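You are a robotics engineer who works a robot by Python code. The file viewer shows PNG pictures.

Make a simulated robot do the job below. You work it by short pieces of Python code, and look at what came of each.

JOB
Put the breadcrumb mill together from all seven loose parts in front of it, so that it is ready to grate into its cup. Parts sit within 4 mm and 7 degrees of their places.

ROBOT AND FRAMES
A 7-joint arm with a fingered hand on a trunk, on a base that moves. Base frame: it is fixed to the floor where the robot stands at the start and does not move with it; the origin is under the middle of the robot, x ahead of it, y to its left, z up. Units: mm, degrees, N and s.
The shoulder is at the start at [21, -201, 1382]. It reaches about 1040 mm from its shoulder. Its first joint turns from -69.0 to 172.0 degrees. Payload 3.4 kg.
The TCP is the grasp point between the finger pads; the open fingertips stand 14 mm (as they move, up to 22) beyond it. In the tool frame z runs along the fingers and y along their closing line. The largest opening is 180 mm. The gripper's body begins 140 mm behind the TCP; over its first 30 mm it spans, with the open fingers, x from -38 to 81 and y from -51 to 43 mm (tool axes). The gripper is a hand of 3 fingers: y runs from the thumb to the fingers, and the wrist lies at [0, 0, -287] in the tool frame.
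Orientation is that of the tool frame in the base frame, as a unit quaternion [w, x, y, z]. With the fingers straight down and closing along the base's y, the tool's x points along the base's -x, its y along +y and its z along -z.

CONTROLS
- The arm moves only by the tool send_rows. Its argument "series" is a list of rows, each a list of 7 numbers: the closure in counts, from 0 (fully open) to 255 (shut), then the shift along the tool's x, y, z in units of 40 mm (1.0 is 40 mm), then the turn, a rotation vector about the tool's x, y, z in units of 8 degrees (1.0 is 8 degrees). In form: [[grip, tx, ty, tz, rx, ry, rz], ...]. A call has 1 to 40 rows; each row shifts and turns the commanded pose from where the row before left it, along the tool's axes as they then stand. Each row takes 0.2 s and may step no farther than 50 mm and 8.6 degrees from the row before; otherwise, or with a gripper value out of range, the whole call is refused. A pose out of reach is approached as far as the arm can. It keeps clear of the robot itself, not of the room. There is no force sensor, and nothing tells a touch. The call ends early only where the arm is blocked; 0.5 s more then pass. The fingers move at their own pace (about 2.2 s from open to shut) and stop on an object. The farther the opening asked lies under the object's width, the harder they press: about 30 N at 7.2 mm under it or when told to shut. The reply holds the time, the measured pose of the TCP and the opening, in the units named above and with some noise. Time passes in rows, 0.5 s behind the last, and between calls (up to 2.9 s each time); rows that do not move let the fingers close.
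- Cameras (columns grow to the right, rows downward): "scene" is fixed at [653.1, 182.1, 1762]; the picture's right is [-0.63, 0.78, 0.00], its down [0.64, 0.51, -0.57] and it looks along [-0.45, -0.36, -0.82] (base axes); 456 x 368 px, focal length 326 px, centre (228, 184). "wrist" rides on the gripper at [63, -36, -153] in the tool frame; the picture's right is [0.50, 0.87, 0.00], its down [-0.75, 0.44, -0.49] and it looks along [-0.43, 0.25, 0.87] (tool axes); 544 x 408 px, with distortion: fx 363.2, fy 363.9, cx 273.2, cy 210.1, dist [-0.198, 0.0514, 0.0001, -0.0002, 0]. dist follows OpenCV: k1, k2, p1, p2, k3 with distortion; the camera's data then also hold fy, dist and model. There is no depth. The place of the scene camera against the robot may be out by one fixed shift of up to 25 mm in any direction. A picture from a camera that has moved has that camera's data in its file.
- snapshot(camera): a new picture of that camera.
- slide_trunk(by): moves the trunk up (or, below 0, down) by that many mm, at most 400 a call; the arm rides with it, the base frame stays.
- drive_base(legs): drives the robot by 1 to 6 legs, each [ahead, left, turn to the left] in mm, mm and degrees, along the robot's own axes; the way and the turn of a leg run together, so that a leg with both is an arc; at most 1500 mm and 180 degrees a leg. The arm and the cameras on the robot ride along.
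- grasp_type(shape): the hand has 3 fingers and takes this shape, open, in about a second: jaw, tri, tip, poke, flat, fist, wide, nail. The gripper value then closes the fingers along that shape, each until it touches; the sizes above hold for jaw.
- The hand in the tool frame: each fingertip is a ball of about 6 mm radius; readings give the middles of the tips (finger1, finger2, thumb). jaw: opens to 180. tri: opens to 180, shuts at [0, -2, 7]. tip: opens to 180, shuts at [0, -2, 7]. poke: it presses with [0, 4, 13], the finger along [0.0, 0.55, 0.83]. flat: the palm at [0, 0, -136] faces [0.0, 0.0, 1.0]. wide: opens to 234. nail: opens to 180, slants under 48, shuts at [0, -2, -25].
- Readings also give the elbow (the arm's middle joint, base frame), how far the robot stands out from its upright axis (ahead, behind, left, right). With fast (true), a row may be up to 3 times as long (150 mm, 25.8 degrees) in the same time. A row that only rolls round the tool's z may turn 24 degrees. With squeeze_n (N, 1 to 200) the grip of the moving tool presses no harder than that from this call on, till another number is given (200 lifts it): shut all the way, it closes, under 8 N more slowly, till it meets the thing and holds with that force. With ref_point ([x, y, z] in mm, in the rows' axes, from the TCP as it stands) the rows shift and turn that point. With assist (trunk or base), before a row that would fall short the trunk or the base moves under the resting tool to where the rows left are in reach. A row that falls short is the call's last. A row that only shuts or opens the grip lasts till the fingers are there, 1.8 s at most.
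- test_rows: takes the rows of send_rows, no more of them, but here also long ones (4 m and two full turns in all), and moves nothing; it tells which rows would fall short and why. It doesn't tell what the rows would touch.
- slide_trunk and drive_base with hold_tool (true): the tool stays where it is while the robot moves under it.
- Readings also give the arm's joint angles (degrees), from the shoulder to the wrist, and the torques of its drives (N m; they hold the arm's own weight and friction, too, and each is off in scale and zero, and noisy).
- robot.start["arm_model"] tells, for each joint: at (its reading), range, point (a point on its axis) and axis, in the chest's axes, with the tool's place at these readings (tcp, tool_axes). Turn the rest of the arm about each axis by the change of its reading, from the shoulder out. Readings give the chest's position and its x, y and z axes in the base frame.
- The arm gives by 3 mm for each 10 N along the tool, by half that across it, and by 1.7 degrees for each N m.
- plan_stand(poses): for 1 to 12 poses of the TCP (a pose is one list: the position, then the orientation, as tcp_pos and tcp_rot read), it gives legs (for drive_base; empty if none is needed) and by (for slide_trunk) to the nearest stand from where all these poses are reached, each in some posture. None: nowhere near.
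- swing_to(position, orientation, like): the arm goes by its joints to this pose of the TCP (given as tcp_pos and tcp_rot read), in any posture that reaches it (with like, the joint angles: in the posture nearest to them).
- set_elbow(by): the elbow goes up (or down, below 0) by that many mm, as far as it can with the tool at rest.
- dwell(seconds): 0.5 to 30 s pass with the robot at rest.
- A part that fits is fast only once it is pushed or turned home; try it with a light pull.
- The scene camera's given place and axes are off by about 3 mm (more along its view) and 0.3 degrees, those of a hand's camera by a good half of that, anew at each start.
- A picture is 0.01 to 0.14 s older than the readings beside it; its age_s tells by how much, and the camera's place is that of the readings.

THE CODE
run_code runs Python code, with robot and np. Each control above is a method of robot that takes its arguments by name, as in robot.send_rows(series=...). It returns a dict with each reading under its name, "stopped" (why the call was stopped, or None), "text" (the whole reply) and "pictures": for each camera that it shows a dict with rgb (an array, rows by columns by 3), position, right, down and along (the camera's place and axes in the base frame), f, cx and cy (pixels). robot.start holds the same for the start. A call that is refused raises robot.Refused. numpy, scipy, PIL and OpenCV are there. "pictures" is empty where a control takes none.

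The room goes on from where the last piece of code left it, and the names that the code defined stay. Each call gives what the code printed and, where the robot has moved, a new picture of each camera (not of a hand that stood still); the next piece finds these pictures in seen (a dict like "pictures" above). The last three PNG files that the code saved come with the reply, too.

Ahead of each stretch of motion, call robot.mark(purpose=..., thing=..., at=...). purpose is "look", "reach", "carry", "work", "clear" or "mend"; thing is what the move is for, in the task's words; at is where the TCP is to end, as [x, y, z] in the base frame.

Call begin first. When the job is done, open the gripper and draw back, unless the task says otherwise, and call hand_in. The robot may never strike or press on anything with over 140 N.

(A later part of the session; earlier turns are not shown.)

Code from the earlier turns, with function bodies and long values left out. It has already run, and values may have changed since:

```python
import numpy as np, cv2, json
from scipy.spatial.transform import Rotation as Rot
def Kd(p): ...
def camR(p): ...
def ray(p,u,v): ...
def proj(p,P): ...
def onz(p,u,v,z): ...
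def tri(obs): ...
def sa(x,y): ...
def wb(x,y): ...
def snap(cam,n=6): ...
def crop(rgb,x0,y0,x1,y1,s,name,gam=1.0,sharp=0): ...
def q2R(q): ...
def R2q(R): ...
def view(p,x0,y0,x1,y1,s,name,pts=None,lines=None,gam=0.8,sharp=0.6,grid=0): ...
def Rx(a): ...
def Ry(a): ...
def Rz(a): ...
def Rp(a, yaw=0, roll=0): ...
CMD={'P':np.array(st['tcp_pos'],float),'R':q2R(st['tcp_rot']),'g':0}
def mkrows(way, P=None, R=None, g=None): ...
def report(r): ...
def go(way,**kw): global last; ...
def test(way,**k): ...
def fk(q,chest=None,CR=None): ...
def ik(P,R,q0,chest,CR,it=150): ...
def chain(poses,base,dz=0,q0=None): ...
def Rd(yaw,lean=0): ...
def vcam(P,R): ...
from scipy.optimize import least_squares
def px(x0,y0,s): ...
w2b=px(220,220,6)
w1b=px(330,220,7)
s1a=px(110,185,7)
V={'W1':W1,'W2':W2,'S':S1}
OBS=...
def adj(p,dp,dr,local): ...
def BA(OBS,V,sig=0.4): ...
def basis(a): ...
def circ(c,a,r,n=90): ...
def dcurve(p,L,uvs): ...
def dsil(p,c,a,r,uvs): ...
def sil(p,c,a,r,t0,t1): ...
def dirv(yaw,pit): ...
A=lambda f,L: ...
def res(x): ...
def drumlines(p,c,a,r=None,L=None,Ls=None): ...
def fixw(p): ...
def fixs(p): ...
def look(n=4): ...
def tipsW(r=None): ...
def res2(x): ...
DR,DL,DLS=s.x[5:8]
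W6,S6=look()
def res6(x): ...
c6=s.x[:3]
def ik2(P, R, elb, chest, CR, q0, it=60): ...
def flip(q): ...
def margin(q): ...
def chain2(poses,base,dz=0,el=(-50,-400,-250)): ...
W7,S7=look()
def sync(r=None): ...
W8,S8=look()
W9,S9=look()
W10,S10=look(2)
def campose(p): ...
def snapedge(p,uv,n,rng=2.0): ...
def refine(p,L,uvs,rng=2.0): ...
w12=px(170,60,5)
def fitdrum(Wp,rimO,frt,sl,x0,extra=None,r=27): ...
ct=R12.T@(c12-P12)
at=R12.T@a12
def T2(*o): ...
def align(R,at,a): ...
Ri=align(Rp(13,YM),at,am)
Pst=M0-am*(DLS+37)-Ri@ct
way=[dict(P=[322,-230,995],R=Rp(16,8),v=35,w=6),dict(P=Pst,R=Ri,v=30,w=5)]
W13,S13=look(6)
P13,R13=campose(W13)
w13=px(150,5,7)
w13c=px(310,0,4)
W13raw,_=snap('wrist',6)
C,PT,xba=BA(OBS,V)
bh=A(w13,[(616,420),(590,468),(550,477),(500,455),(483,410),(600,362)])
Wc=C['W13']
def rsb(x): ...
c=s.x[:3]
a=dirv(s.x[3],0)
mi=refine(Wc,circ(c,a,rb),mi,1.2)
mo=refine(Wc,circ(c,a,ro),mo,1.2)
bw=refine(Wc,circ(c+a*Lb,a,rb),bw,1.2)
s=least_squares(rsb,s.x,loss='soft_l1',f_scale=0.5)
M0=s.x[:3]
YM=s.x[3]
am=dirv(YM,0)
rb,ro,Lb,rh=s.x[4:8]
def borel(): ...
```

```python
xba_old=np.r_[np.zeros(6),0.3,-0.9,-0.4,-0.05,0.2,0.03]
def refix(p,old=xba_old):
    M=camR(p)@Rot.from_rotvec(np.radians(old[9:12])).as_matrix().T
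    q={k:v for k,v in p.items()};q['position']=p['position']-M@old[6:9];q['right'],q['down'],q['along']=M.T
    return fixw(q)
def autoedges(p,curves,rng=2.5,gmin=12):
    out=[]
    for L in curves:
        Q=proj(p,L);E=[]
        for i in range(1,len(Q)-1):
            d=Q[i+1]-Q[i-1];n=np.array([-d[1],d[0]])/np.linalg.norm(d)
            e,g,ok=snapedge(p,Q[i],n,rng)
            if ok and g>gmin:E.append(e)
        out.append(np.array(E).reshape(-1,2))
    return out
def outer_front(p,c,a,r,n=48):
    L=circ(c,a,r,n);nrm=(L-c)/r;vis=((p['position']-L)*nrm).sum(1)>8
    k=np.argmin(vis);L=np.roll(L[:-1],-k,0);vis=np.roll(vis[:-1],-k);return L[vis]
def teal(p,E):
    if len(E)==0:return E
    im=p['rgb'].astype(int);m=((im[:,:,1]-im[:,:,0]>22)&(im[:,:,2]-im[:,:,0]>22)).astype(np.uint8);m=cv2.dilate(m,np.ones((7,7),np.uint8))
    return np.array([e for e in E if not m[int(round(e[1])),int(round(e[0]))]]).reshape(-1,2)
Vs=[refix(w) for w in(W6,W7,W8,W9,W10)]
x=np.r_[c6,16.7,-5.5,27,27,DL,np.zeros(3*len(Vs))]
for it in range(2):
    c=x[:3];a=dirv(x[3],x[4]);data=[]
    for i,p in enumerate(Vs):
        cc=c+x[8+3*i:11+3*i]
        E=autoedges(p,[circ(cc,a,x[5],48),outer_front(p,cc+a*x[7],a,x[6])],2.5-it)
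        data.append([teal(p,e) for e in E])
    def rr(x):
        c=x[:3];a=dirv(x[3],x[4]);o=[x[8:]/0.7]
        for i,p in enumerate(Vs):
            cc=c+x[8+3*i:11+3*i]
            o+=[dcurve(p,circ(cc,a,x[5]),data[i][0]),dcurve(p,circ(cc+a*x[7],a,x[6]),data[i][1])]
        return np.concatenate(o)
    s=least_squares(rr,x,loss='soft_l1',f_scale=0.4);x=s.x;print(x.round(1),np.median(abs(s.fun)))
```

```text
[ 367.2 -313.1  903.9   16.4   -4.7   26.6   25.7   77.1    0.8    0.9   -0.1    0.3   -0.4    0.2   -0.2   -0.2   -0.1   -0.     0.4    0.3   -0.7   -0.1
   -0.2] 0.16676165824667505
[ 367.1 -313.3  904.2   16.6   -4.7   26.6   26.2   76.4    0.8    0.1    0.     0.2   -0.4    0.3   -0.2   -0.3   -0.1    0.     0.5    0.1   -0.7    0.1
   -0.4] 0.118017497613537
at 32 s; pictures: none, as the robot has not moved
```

```python
DR=26.5;DL=76.4;DLS=118
def autodrum(p,c,a,mask=None):
    x=np.r_[c,np.degrees(np.arctan2(a[1],a[0])),np.degrees(np.arcsin(a[2]))]
    for it in range(3):
        c=x[:3];a=dirv(x[3],x[4])
        E=autoedges(p,[circ(c,a,DR,60),outer_front(p,c+a*DL,a,26.2,60)],[3,2,1.2][it]);E=[teal(p,e) for e in E]
        s=least_squares(lambda x:np.r_[dcurve(p,circ(x[:3],dirv(*x[3:]),26.6),E[0]),dcurve(p,circ(x[:3]+DL*dirv(*x[3:]),dirv(*x[3:]),26.2),E[1])],x,loss='soft_l1',f_scale=0.3);x=s.x
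    print('drum',x.round(2).tolist(),len(E[0]),len(E[1]),np.median(abs(s.fun)).round(2))
    return x[:3],dirv(*x[3:])
Wc=C['W13'];P13,R13=campose(Wc)
c13,a13=autodrum(Wc,P13+R13@ct,R13@at)
ct=R13.T@(c13-P13);at=R13.T@a13;print(ct,at.round(3).tolist(),P13)
Ri=align(CMD['R'],at,am)
def drumpose(depth): return M0+am*(depth-DL)-Ri@ct   # depth of the drum's front inside the mouth
print(drumpose(-20))
r=go([dict(P=drumpose(-65),R=Ri,v=12),dict(P=drumpose(-18),v=10)])
W14,S14=look(4);P14,R14=campose(W14)
view(W14,150,0,380,270,4,'a.png',gam=0.6,lines=borel()+drumlines(W14,P14+R14@ct,R14@at))
f=P14+R14@(ct+at*DL)-M0;print('front rel',f,'along',f@am,'lat',f@np.cross([0,0,1],am),'dir err',np.degrees(np.cross(am,R14@at)))
```

```text
drum [293.98, -53.64, 1002.84, -3.22, 1.92] 15 18 0.24
[-2.1  6.4 -9.3] [0.008, -0.254, 0.967] [ 304.3  -56.2 1007. ]
[ 367.3  -59.6 1014.1]
t 33.8 stopped None | tcp [ 370.2  -62.8 1013.5] err [ 0.9 -3.1 -0.6] roterr [ 0.1 -0.1 -0.1] w 52.2
 tips [[24.7, 15.9, 6.5], [-27.6, 15.9, 6.6], [0.6, -27.4, 4.8]] 
 q [2.4, 46.8, -54.4, 120.8, -50.1, -61.9, -88.9] tau [6.69, 7.59, 6.38, 7.83, -1.19, 0.11, 0.05] elbow [-113.0, -333.7, 1100.7] base [-163.6, 128.6, 0.2] chest [-166.9, 122.8, 1382.6]
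front rel [-19.3  -3.3  -0.9] along -19.03621546193672 lat -4.4847756655913935 dir err [ 0.   0.  -0.1]
at 34 s; pictures: scene, wrist, a.png
```

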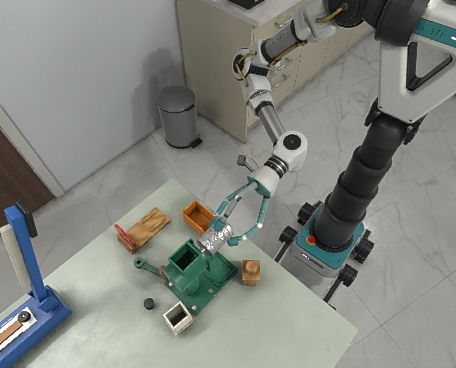

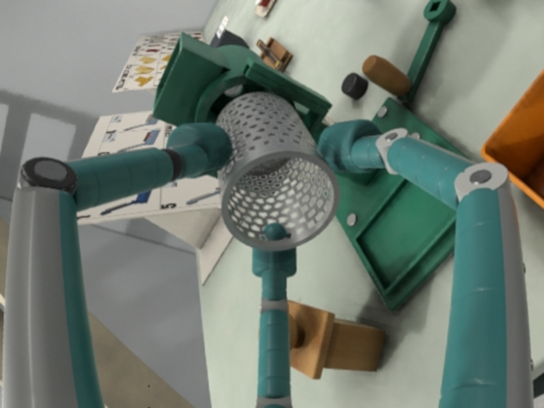

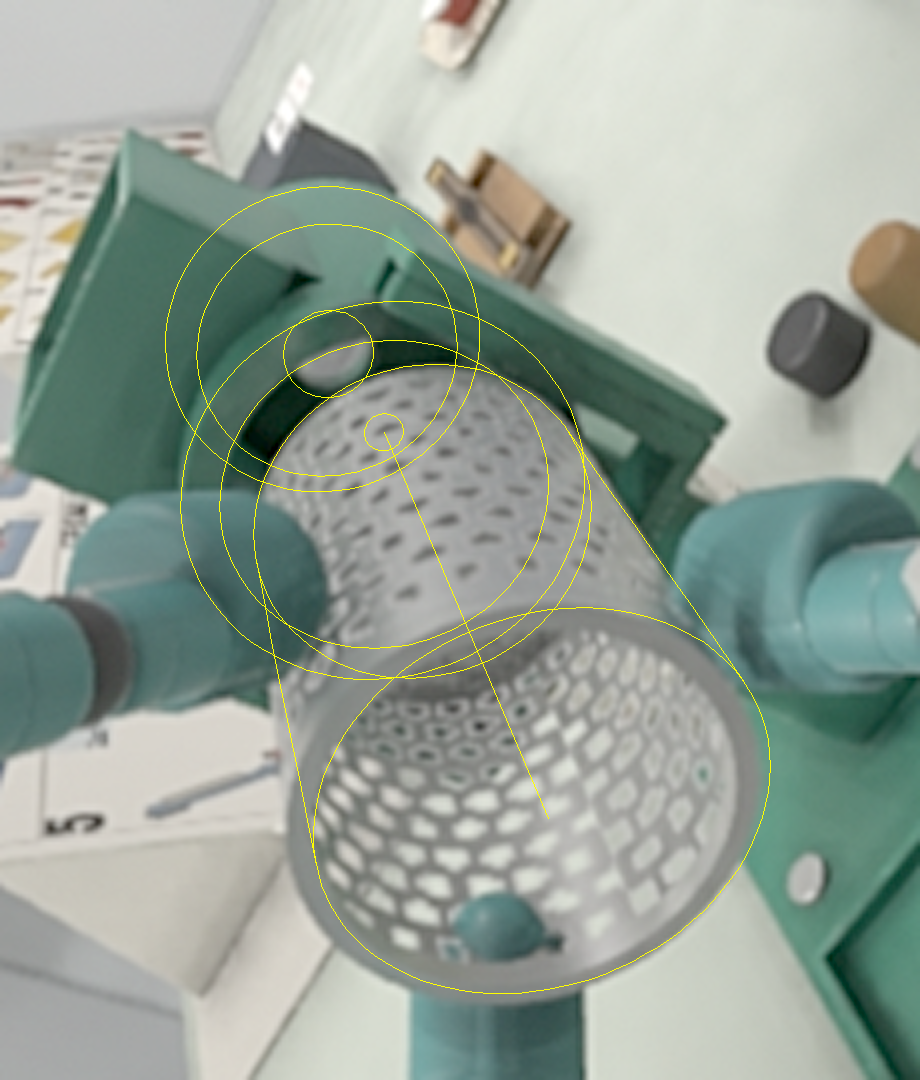

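```python
rimO=A(w12,[(600,455),(720,472),(800,530),(853,650),(800,805),(690,905),(540,953),(400,922),(300,835),(266,720),(310,600),(420,505)])
frt=A(w12,[(235,300),(275,232),(350,177),(440,156),(520,166),(590,210)])
def fitdrum(p,rimO,frt,x0):
    x=np.array(x0,float)
    for it in range(3):
        s=least_squares(lambda x:np.r_[dcurve(p,circ(x[:3],dirv(*x[3:]),26.6),rimO),dcurve(p,circ(x[:3]+DL*dirv(*x[3:]),dirv(*x[3:]),26.2),frt)],x,loss='soft_l1',f_scale=0.3);x=s.x
        c=x[:3];a=dirv(*x[3:])
        if it==0: rimO=refine(p,circ(c,a,26.6),rimO,1.2);frt=refine(p,circ(c+a*DL,a,26.2),frt,1.2)
    print(x.round(2).tolist(),s.fun.round(1));return c,a
c14,a14=fitdrum(W14,rimO,frt,[358,-61,1009,-3.7,0])
ct=R14.T@(c14-P14);at=R14.T@a14;print(ct,at.round(3).tolist())
view(W14,150,0,380,270,4,'a.png',gam=0.6,lines=borel()[:2]+drumlines(W14,c14,a14))
view(W14,170,30,340,150,7,'b.png',gam=0.5,lines=borel()[:1])
view(S14,170,205,260,285,12,'c.png',gam=0.6,lines=borel()[:2]+drumlines(S14,c14,a14))
f=c14+a14*DL-M0;print('front rel',f,'along',f@am,'lat',f@np.cross([0,0,1],am),'dir err',np.degrees(np.cross(am,a14)))
T=tipsW()-c14;print('along',T@a14,'radial',np.linalg.norm(T-np.outer(T@a14,a14),axis=1))
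```

```text
[355.71, -61.5, 1012.1, -3.94, -2.06] [-0.5  0.4 -0.2 -0.9  0.   0.6  1.4 -0.7 -1.3 -0.   0.   0.3  0.4  0.2 -0.2 -0.1 -0.1  0.5]
[ -1.8   4.2 -11.7] [0.01, -0.219, 0.976]
front rel [-21.2  -3.6  -0.9] along -20.911227182350796 lat -4.975932843311921 dir err [ 0.1  2.1 -0.3]
along [17.6 17.2 25.2] radial [29.1 31.2 27.6]
at 34 s; pictures: a.png, b.png, c.png
```

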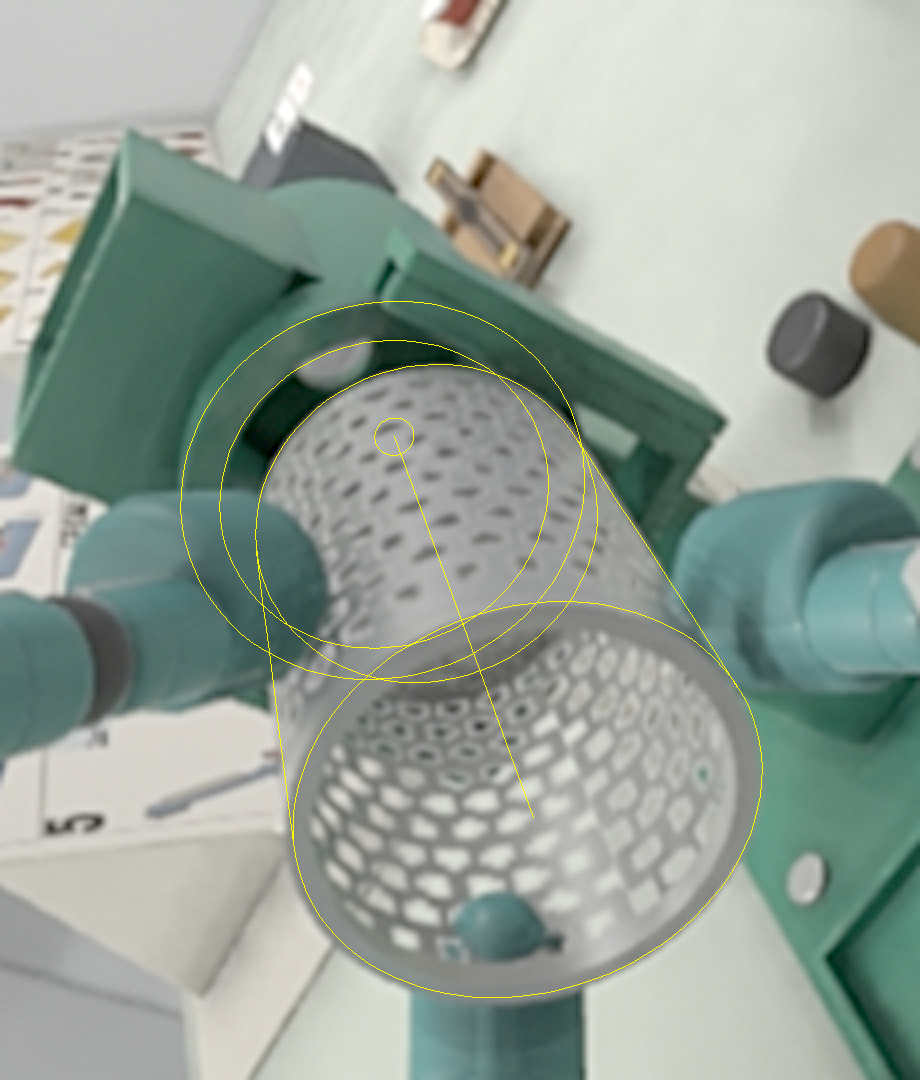

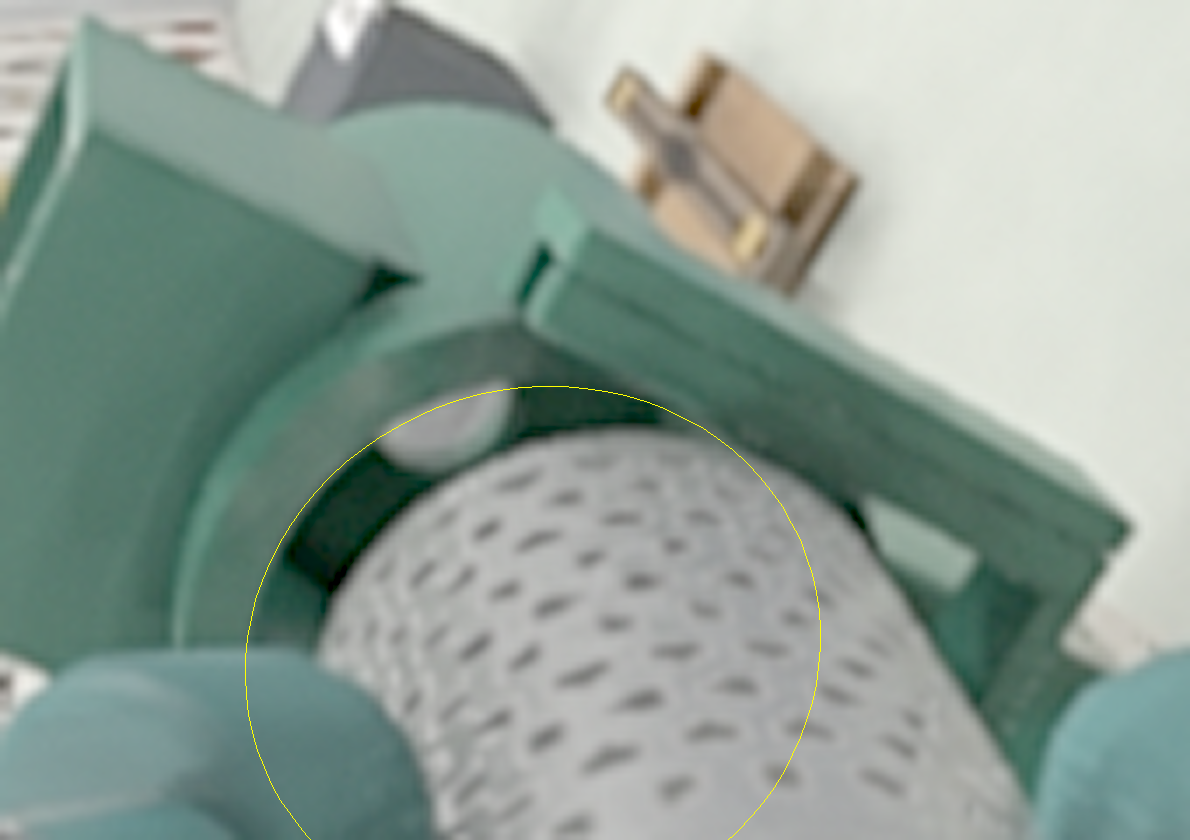

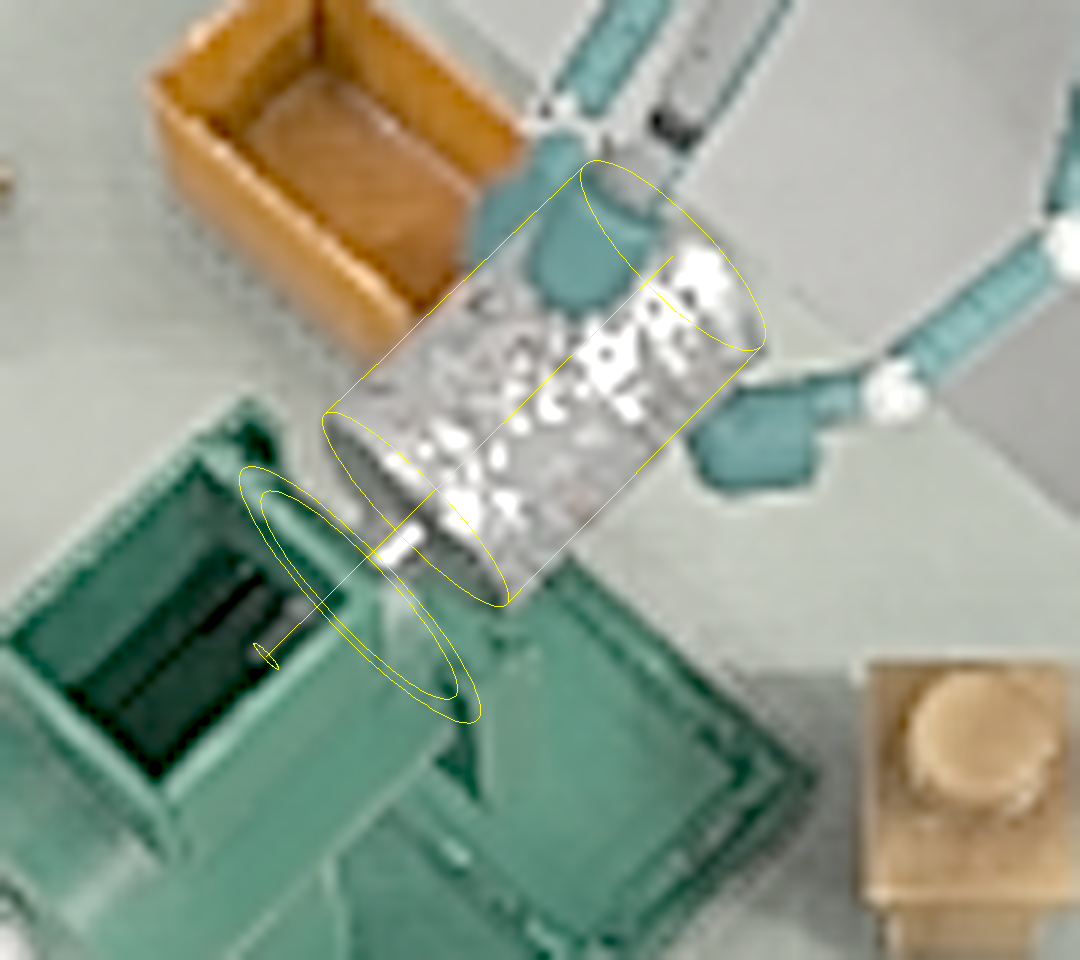

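```python
lat=np.cross([0,0,1],am)
def drumstate(Wp):
    P,R=campose(Wp);a=R@at;f=P+R@ct+a*DL-M0
    print('front: along %.1f lat %.1f up %.1f'%(f@am,f@lat,f[2]),'dir err',np.degrees(np.cross(am,a)));return P,R
Rn=align(R14,at,am);dR=Rn@R14.T
Ri=dR@CMD['R']
off=CMD['P']-P14;print(off)
def drumpose(depth,dl=0,dz=0): return M0+am*(depth-DL)-Rn@ct+lat*dl+[0,0,dz]
r=go([dict(P=drumpose(-17,0,0.4)+off,R=Ri,n=2),dict(P=drumpose(-6,0,0.4)+off,v=6)])
W15,S15=look(4);P15,R15=drumstate(W15)
view(W15,170,30,340,150,7,'b.png',gam=0.5,lines=borel()[:2]+drumlines(W15,P15+R15@ct,R15@at)[1:2])
view(S15,170,205,260,285,12,'c.png',gam=0.6,lines=borel()[:2]+drumlines(S15,P15+R15@ct,R15@at))
```

```text
[1.3 4.3 0.9]
t 35.7 stopped None | tcp [ 385.4  -57.6 1013. ] err [ 1.  -1.6 -0.1] roterr [-0.1  0.1 -0.2] w 52.2
 tips [[25.9, 15.3, 5.9], [-25.3, 16.0, 5.9], [-0.3, -29.3, 5.8]] 
 q [3.9, 44.9, -54.4, 117.3, -52.4, -60.2, -87.5] tau [7.58, 6.02, 5.33, 8.28, -1.08, 0.45, 0.05] elbow [-106.3, -327.8, 1092.7] base [-163.5, 128.6, 0.2] chest [-167.0, 122.5, 1382.6]
front: along -5.7 lat 3.0 up 1.6 dir err [-0.  -0.1 -0.1]
at 36 s; pictures: scene, wrist, b.png, c.png
```

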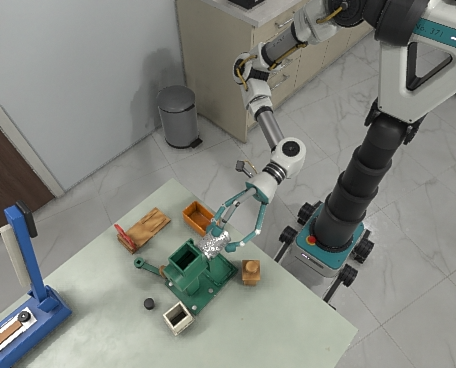

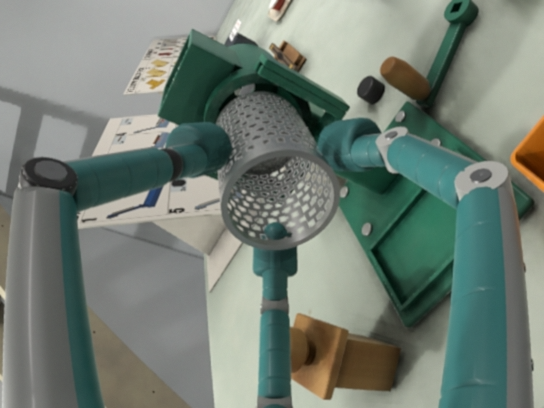

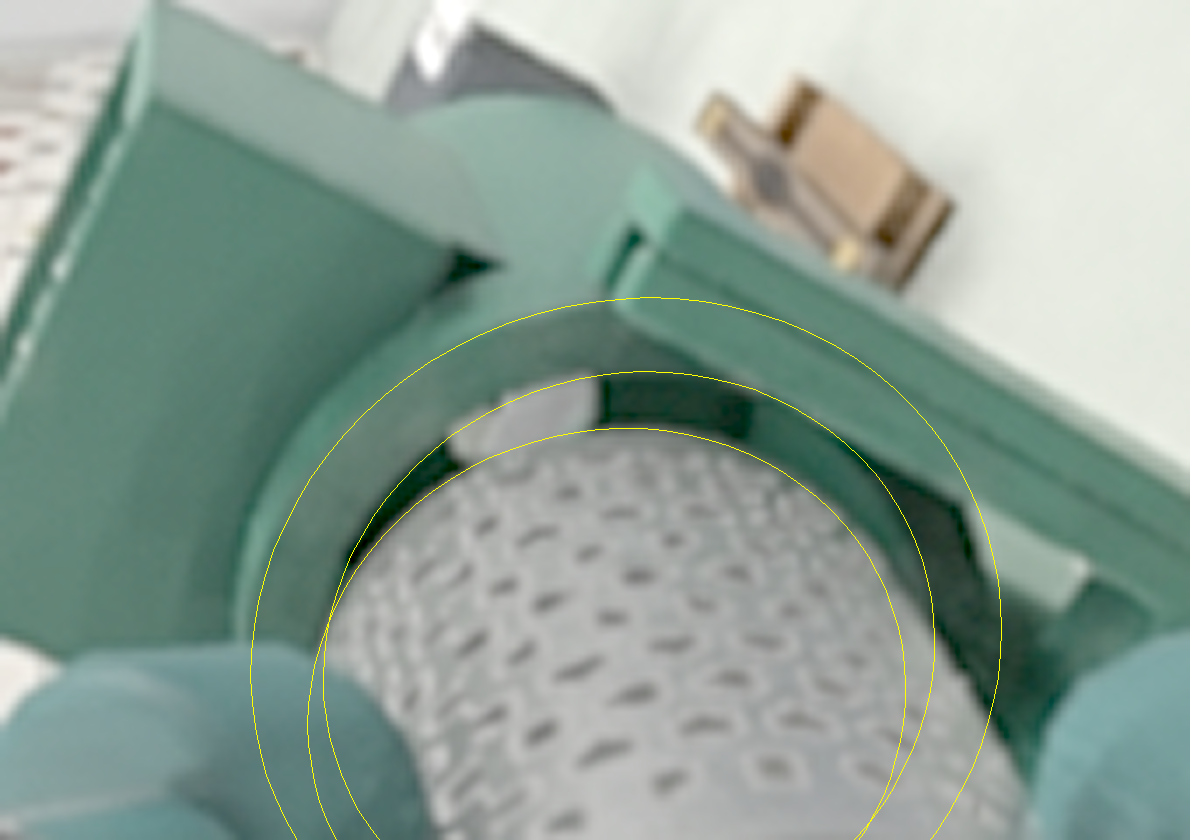

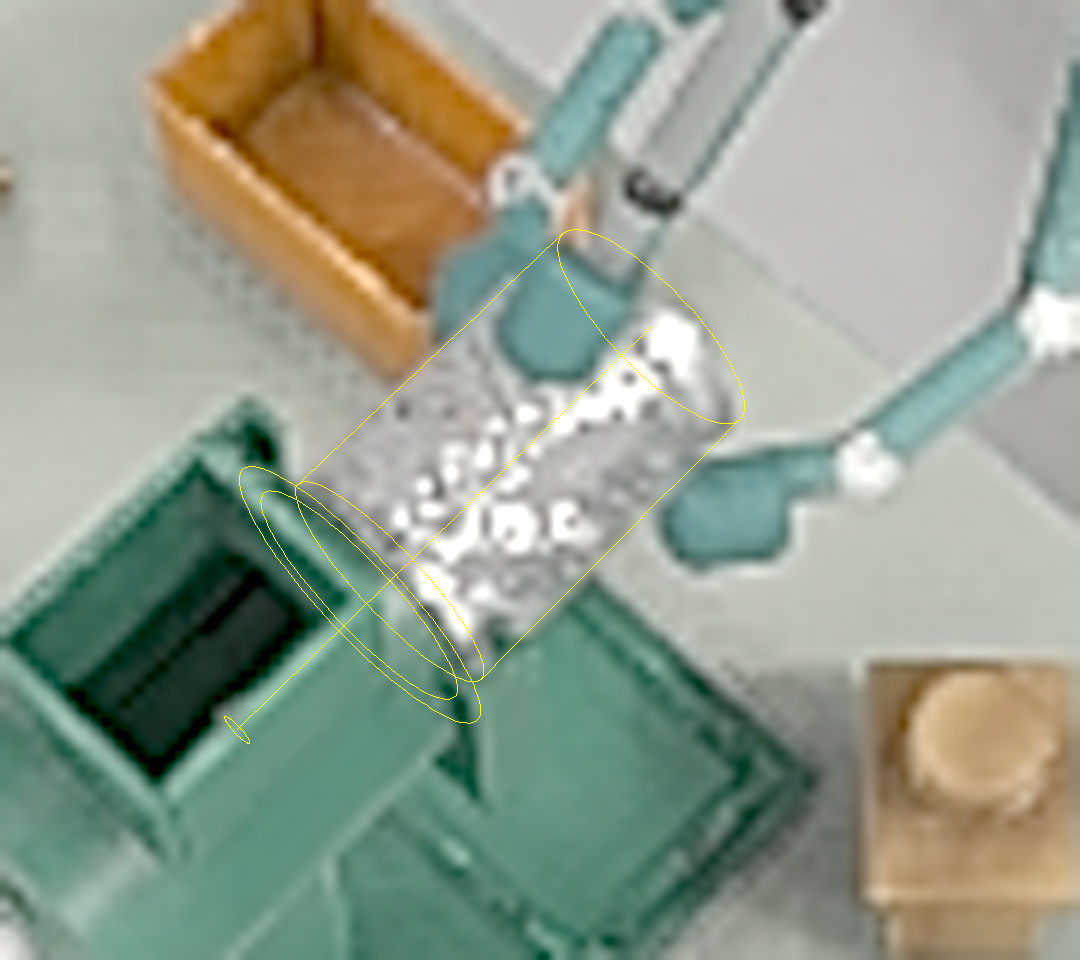

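```python
P_=CMD['P']-lat*2.2+[0,0,-0.7]
r=go([dict(P=P_+am*1.5,n=2),dict(P=P_+am*12,v=3)])
W16,S16=look(4);P16,R16=drumstate(W16)
view(W16,170,30,380,270,4,'b.png',gam=0.5,lines=borel()[:2]+drumlines(W16,P16+R16@ct,R16@at)[:2])
```

```text
t 37.4 stopped None | tcp [ 390.8  -62.1 1013.2] err [-5.4 -3.1  0.8] roterr [ 0.1  0.2 -0.2] w 51.9
 tips [[25.9, 15.3, 5.9], [-24.7, 15.9, 4.3], [-0.1, -28.9, 6.3]] 
 q [5.2, 45.5, -54.8, 116.7, -51.3, -59.6, -87.0] tau [10.08, 6.98, 7.18, 6.01, -0.58, 0.63, 0.14] elbow [-99.5, -326.6, 1097.8] base [-163.6, 128.6, 0.1] chest [-168.4, 123.0, 1382.1]
front: along 0.2 lat -0.8 up 0.7 dir err [0.  0.1 0. ]
at 37 s; pictures: scene, wrist, b.png
```

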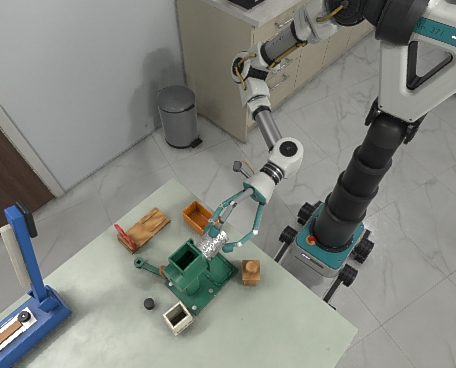

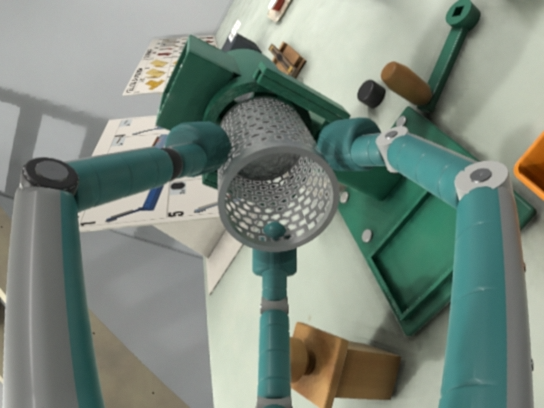

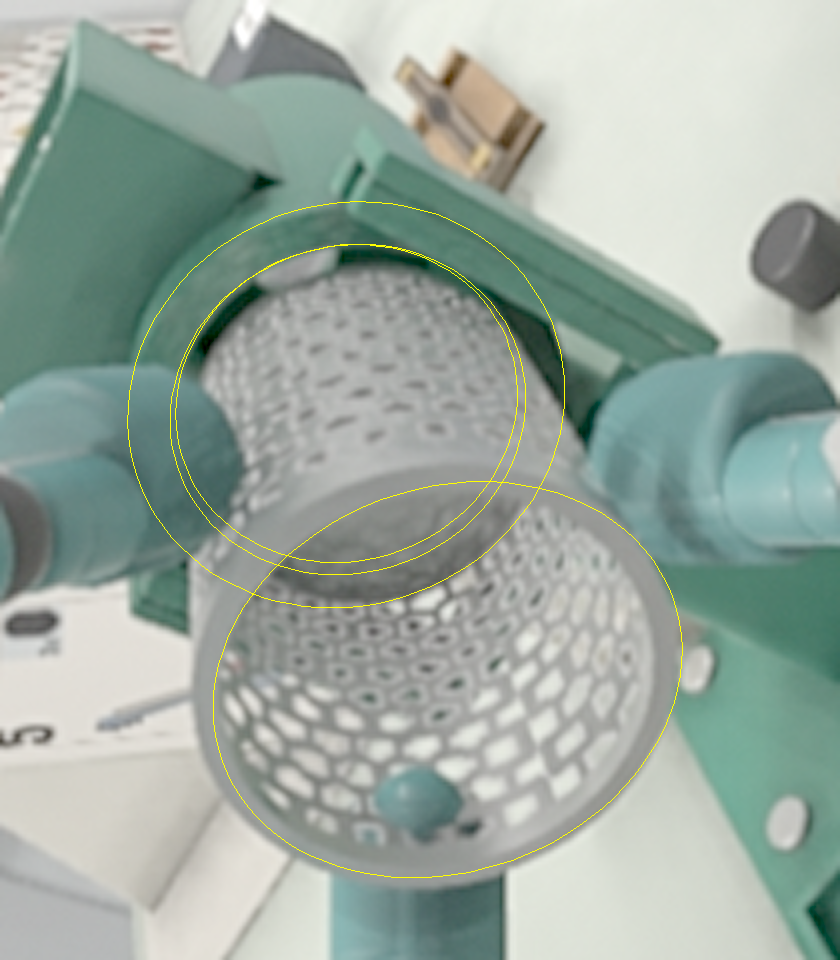

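```python
view(W16,205,135,350,260,8,'a.png',gam=0.9)
view(W16,185,55,345,165,7,'b.png',gam=0.5)
view(S16,180,215,250,275,16,'c.png',gam=0.6)
```

```text
at 37 s; pictures: a.png, b.png, c.png
```

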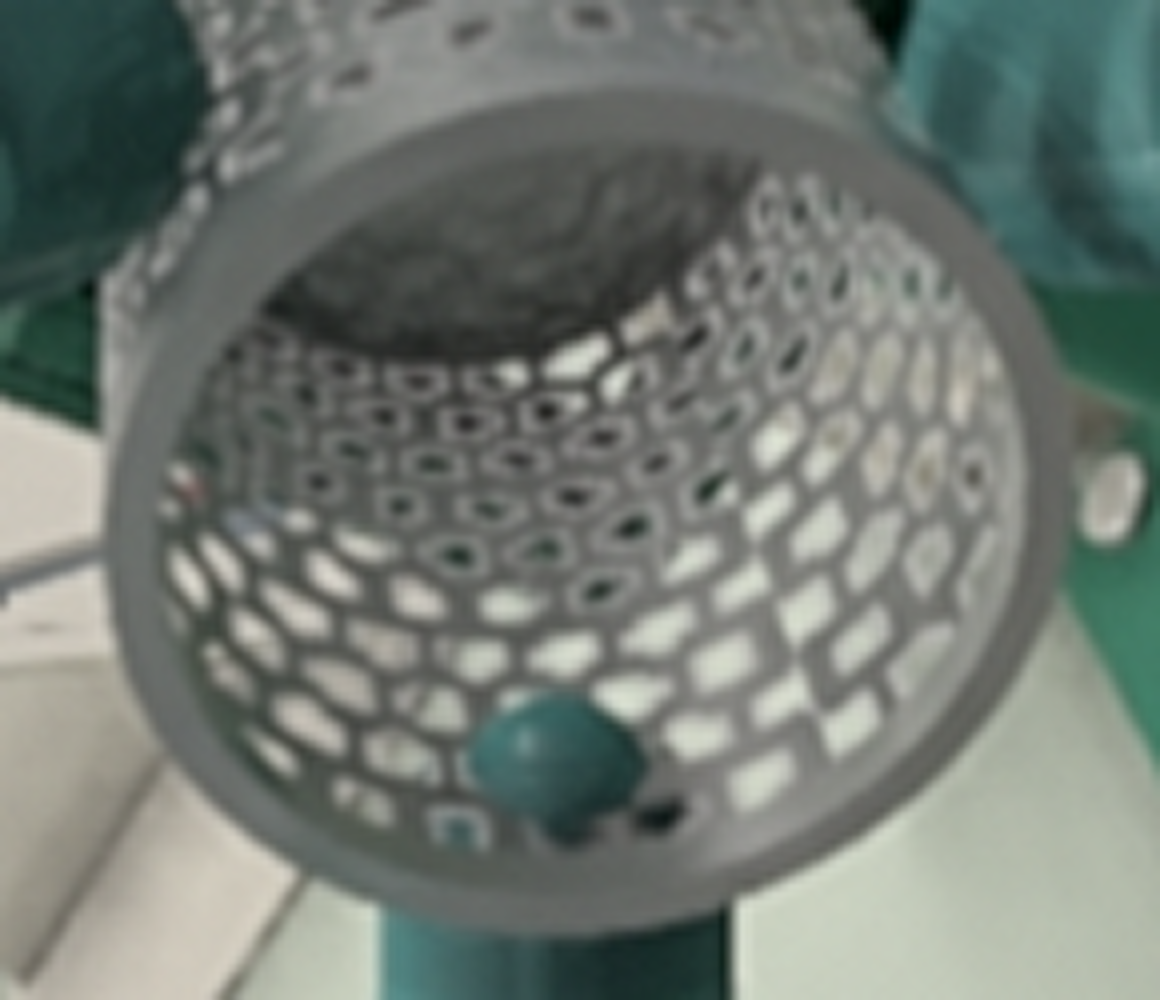

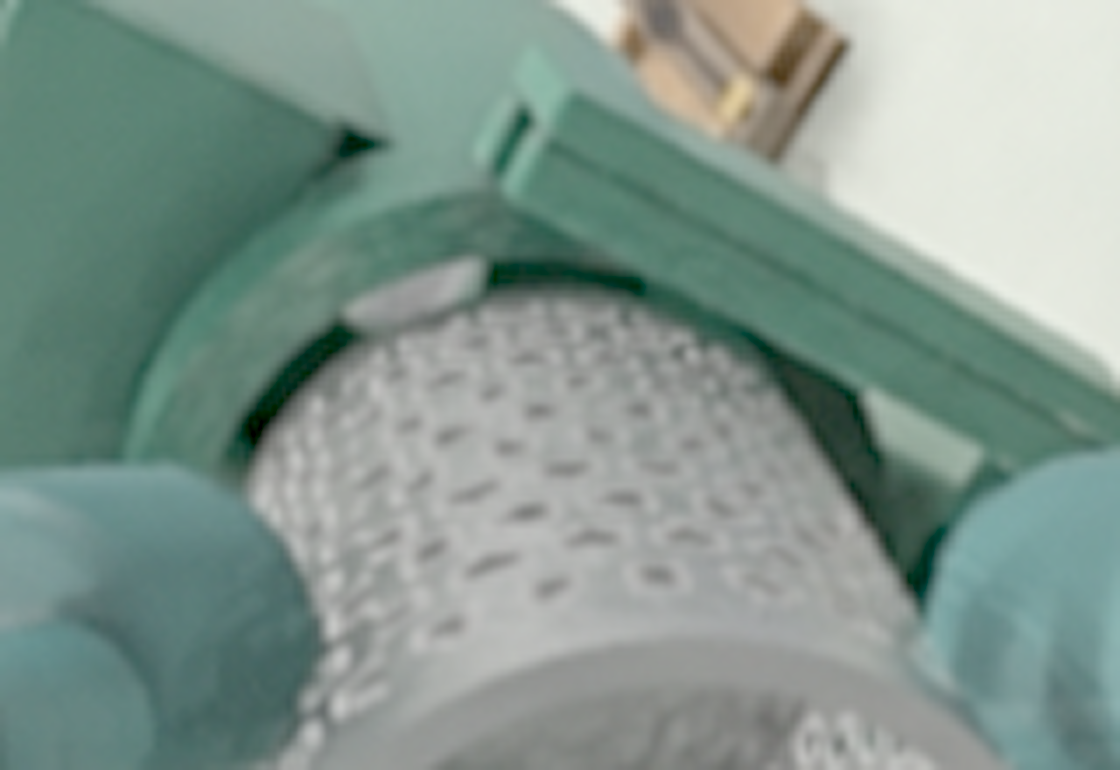

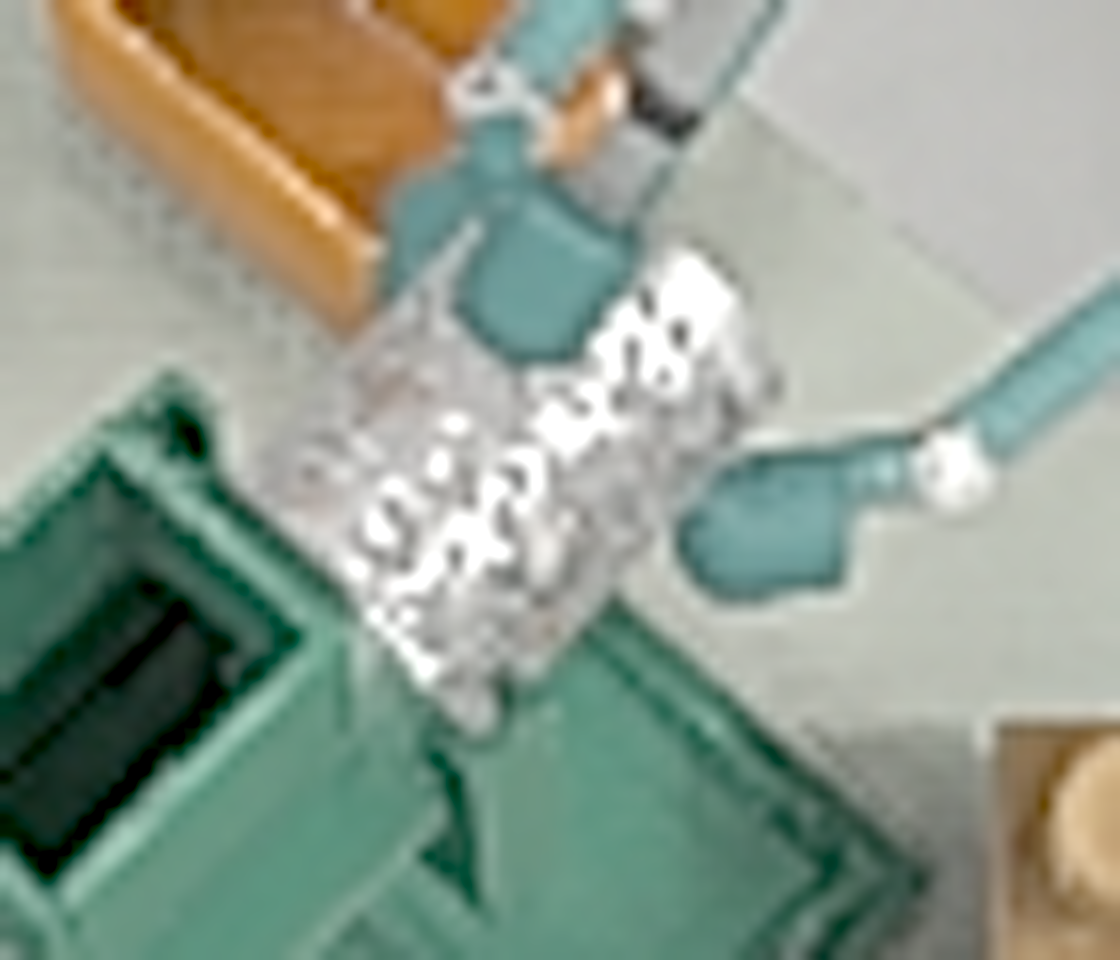

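```python
wa=px(205,135,8);wb_=px(185,55,7)
rimO=A(wa,[(640,88),(800,112),(940,190),(1040,320),(1080,470),(1050,630),(930,790),(760,897),(570,940),(380,905),(200,785),(108,580),(140,370),(260,220),(430,122)])
frt=A(wb_,[(255,460),(290,400),(350,345),(430,315),(500,290),(580,290),(660,305),(730,340)])
c16,a16=fitdrum(W16,rimO,frt,[377,-58,1013,-3.7,-5])
mi=A(wb_,[(245,420),(285,365),(340,320),(410,278),(490,260),(570,262),(640,283)])
mo=A(wb_,[(133,440),(165,365),(225,295),(300,238),(400,203),(480,193)])
def fitbore(p,mi,mo,pts=()):
    d=np.zeros(3)
    for it in range(2):
        s=least_squares(lambda d:np.r_[dcurve(p,circ(M0+d,am,rb),mi),dcurve(p,circ(M0+d,am,ro),mo)*0.5,np.ravel([proj(p,X+d)[0]-uv for X,uv in pts]),d/2],d,loss='soft_l1',f_scale=0.4);d=s.x
        if it==0: mi=refine(p,circ(M0+d,am,rb),mi,1.2)
    print('bore shift',d,s.fun.round(1));return d
d16=fitbore(W16,mi,mo,[(PT['railRT'],np.array(wb_(570,92))),(PT['boltNL'],np.array(px(170,30,4)(788,823))),(PT['boltNR'],np.array(px(170,30,4)(696,668)))][:1])
f=c16+a16*DL-M0-d16;print('front along %.1f lat %.1f up %.1f'%(f@am,f@lat,f[2]),'dir',np.degrees(np.cross(am,a16)))
f=c16-M0-d16;print('rear along %.1f lat %.1f up %.1f'%(f@am,f@lat,f[2]))
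L=[circ(M0+d16,am,rb),circ(M0+d16,am,ro)]+drumlines(W16,c16,a16)
view(W16,170,30,380,270,5,'a.png',gam=0.5,lines=L,pts=[PT[k]+d16 for k in PT])
view(S16,180,215,250,275,16,'c.png',gam=0.6,lines=[l-d16 for l in L[:4]]+sil(S16,c16-d16,a16,DR,0,DL))
T=tipsW()-c16;print('along',T@a16,'radial',np.linalg.norm(T-np.outer(T@a16,a16),axis=1))
```

```text
[374.44, -60.06, 1014.44, -2.23, -4.61] [-0.  -0.1  0.1  0.1 -0.1 -0.2 -0.  -0.1  0.5  0.2 -0.1 -0.3 -0.1  0.4 -0.1 -0.   0.7  0.4 -0.6 -0.4 -0.5  0.4  1.1]
bore shift [-0.5  0.2 -0.2] [-0.3 -0.2 -0.9  0.4 -0.9  0.3 -0.6  0.7  1.1  0.9  0.8  0.1 -0.5 -0.1  0.6 -0.3  0.1 -0.1]
front along -2.0 lat -0.3 up -1.8 dir [0.3 4.6 1.5]
rear along -78.1 lat -2.2 up 4.4
along [19.7 18.9 26.8] radial [31.6 28.4 27.8]
at 37 s; pictures: a.png, c.png
```

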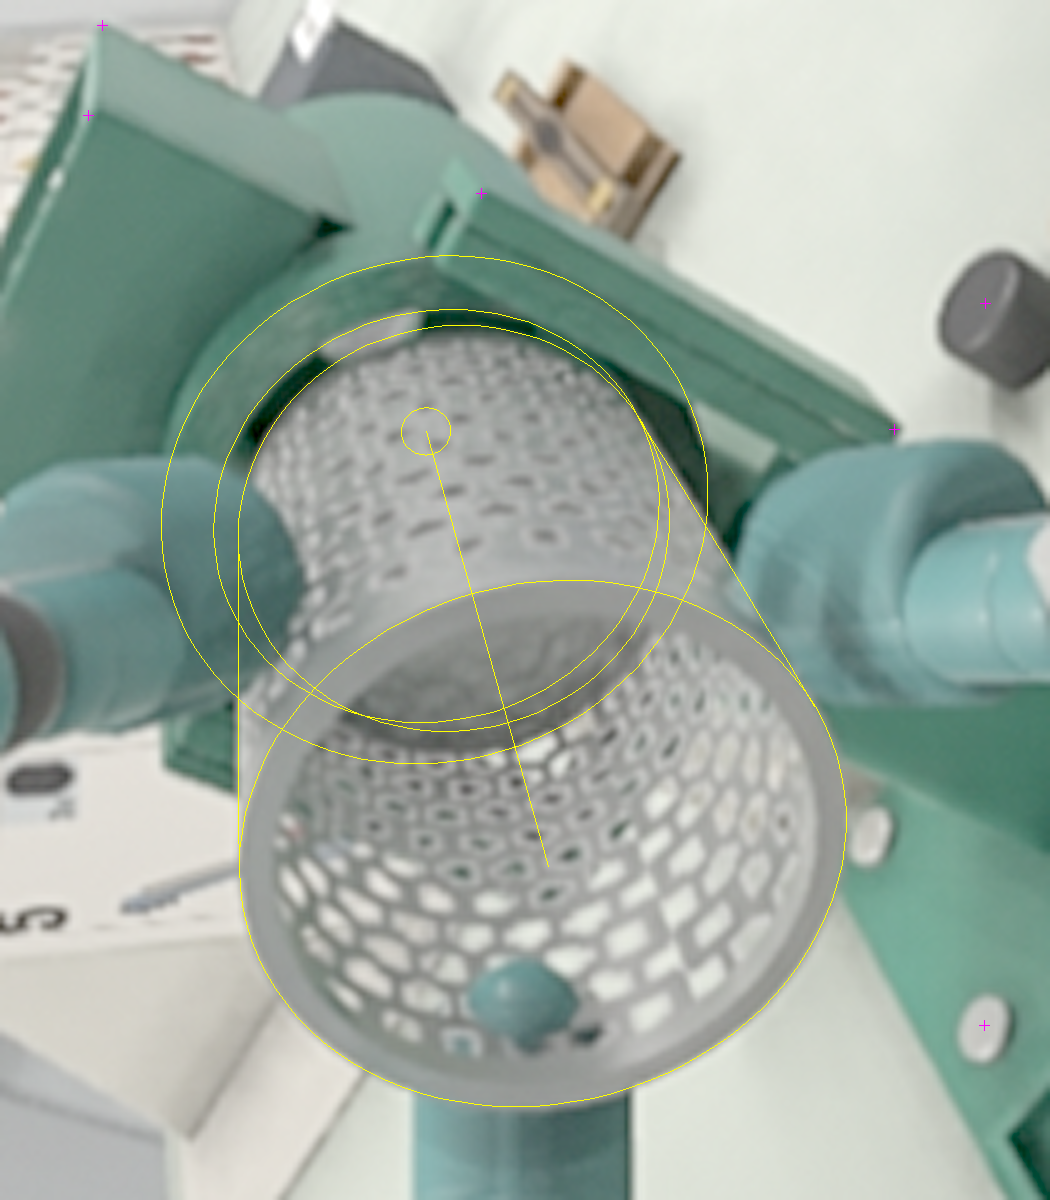

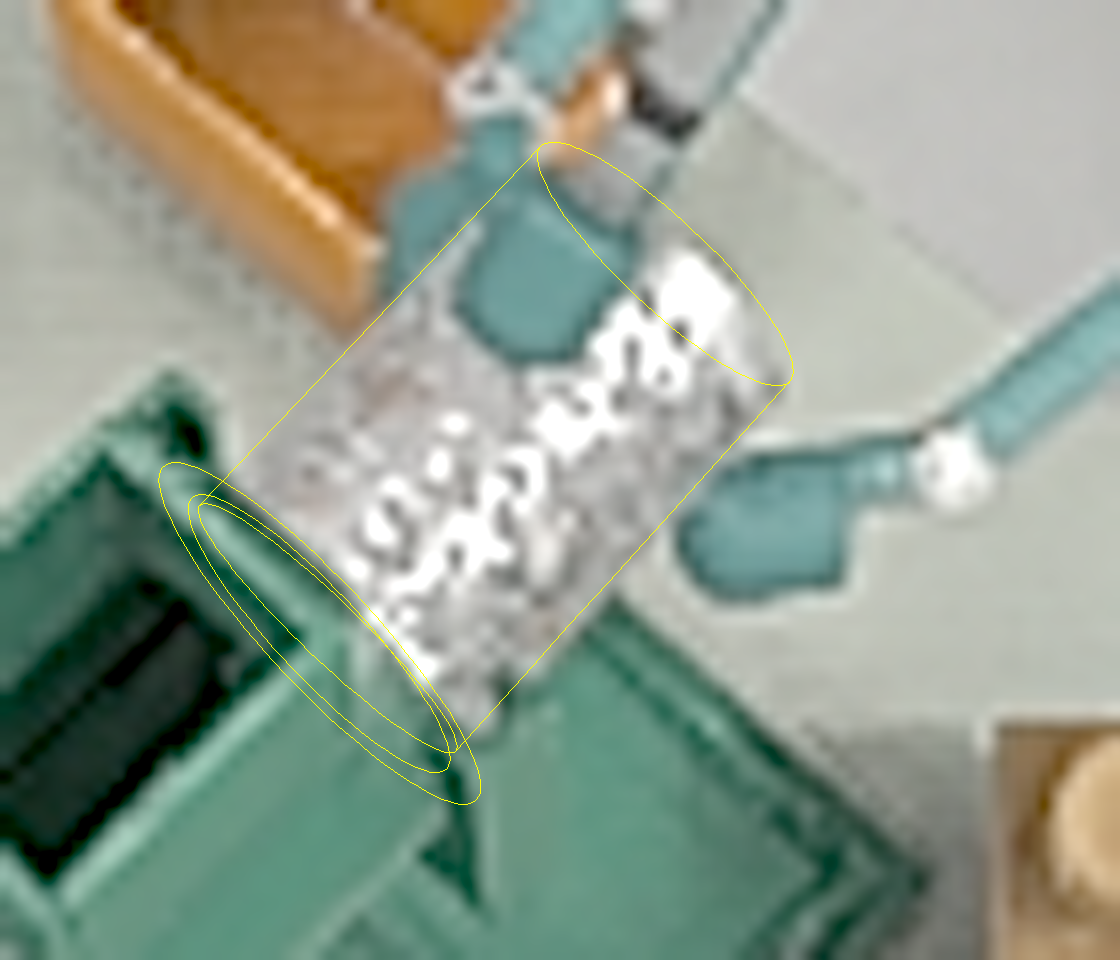

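```python
robot.mark(purpose="mend",thing="grating drum",at=[420,-62,1013])
ct=R16.T@(c16-P16);at=R16.T@a16
Rn=align(R16,at,am);dR=Rn@R16.T
Fc=CMD['P']+CMD['R']@(ct+at*DL)   # commanded place of the drum's front
R2=Rot.from_rotvec(0.7*Rot.from_matrix(dR).as_rotvec()).as_matrix()@CMD['R']
F2=Fc-am*8.5+lat*(-1.0)+[0,0,1.5]
r=go([dict(P=CMD['P']-am*7,n=2),dict(P=F2-R2@(ct+at*DL),R=R2,n=2)])
W17,S17=look(6);P17,R17=drumstate(W17)
view(W17,205,135,350,260,8,'a.png',gam=0.9,lines=drumlines(W17,P17+R17@ct,R17@at)[:1])
view(W17,185,55,345,165,7,'b.png',gam=0.5)
view(S17,180,215,250,275,16,'c.png',gam=0.6,lines=borel()[:2]+drumlines(S17,P17+R17@ct,R17@at))
```

```text
t 39.5 stopped None | tcp [ 387.1  -59.3 1009.7] err [-0.5 -1.  -0.7] roterr [-0.1 -0.1  0.2] w 51.9
 tips [[25.6, 15.9, 6.1], [-25.2, 16.4, 6.4], [-0.1, -28.9, 6.3]] 
 q [3.9, 44.6, -54.8, 113.9, -58.0, -59.5, -82.4] tau [6.96, 7.84, 6.5, 8.68, -0.99, -0.05, 0.14] elbow [-105.6, -322.7, 1094.5] base [-163.5, 128.6, 0.2] chest [-166.4, 122.5, 1382.6]
front: along -4.2 lat 0.9 up -2.1 dir err [0.1 1.3 0.8]
at 39 s; pictures: scene, wrist, a.png, b.png, c.png
```

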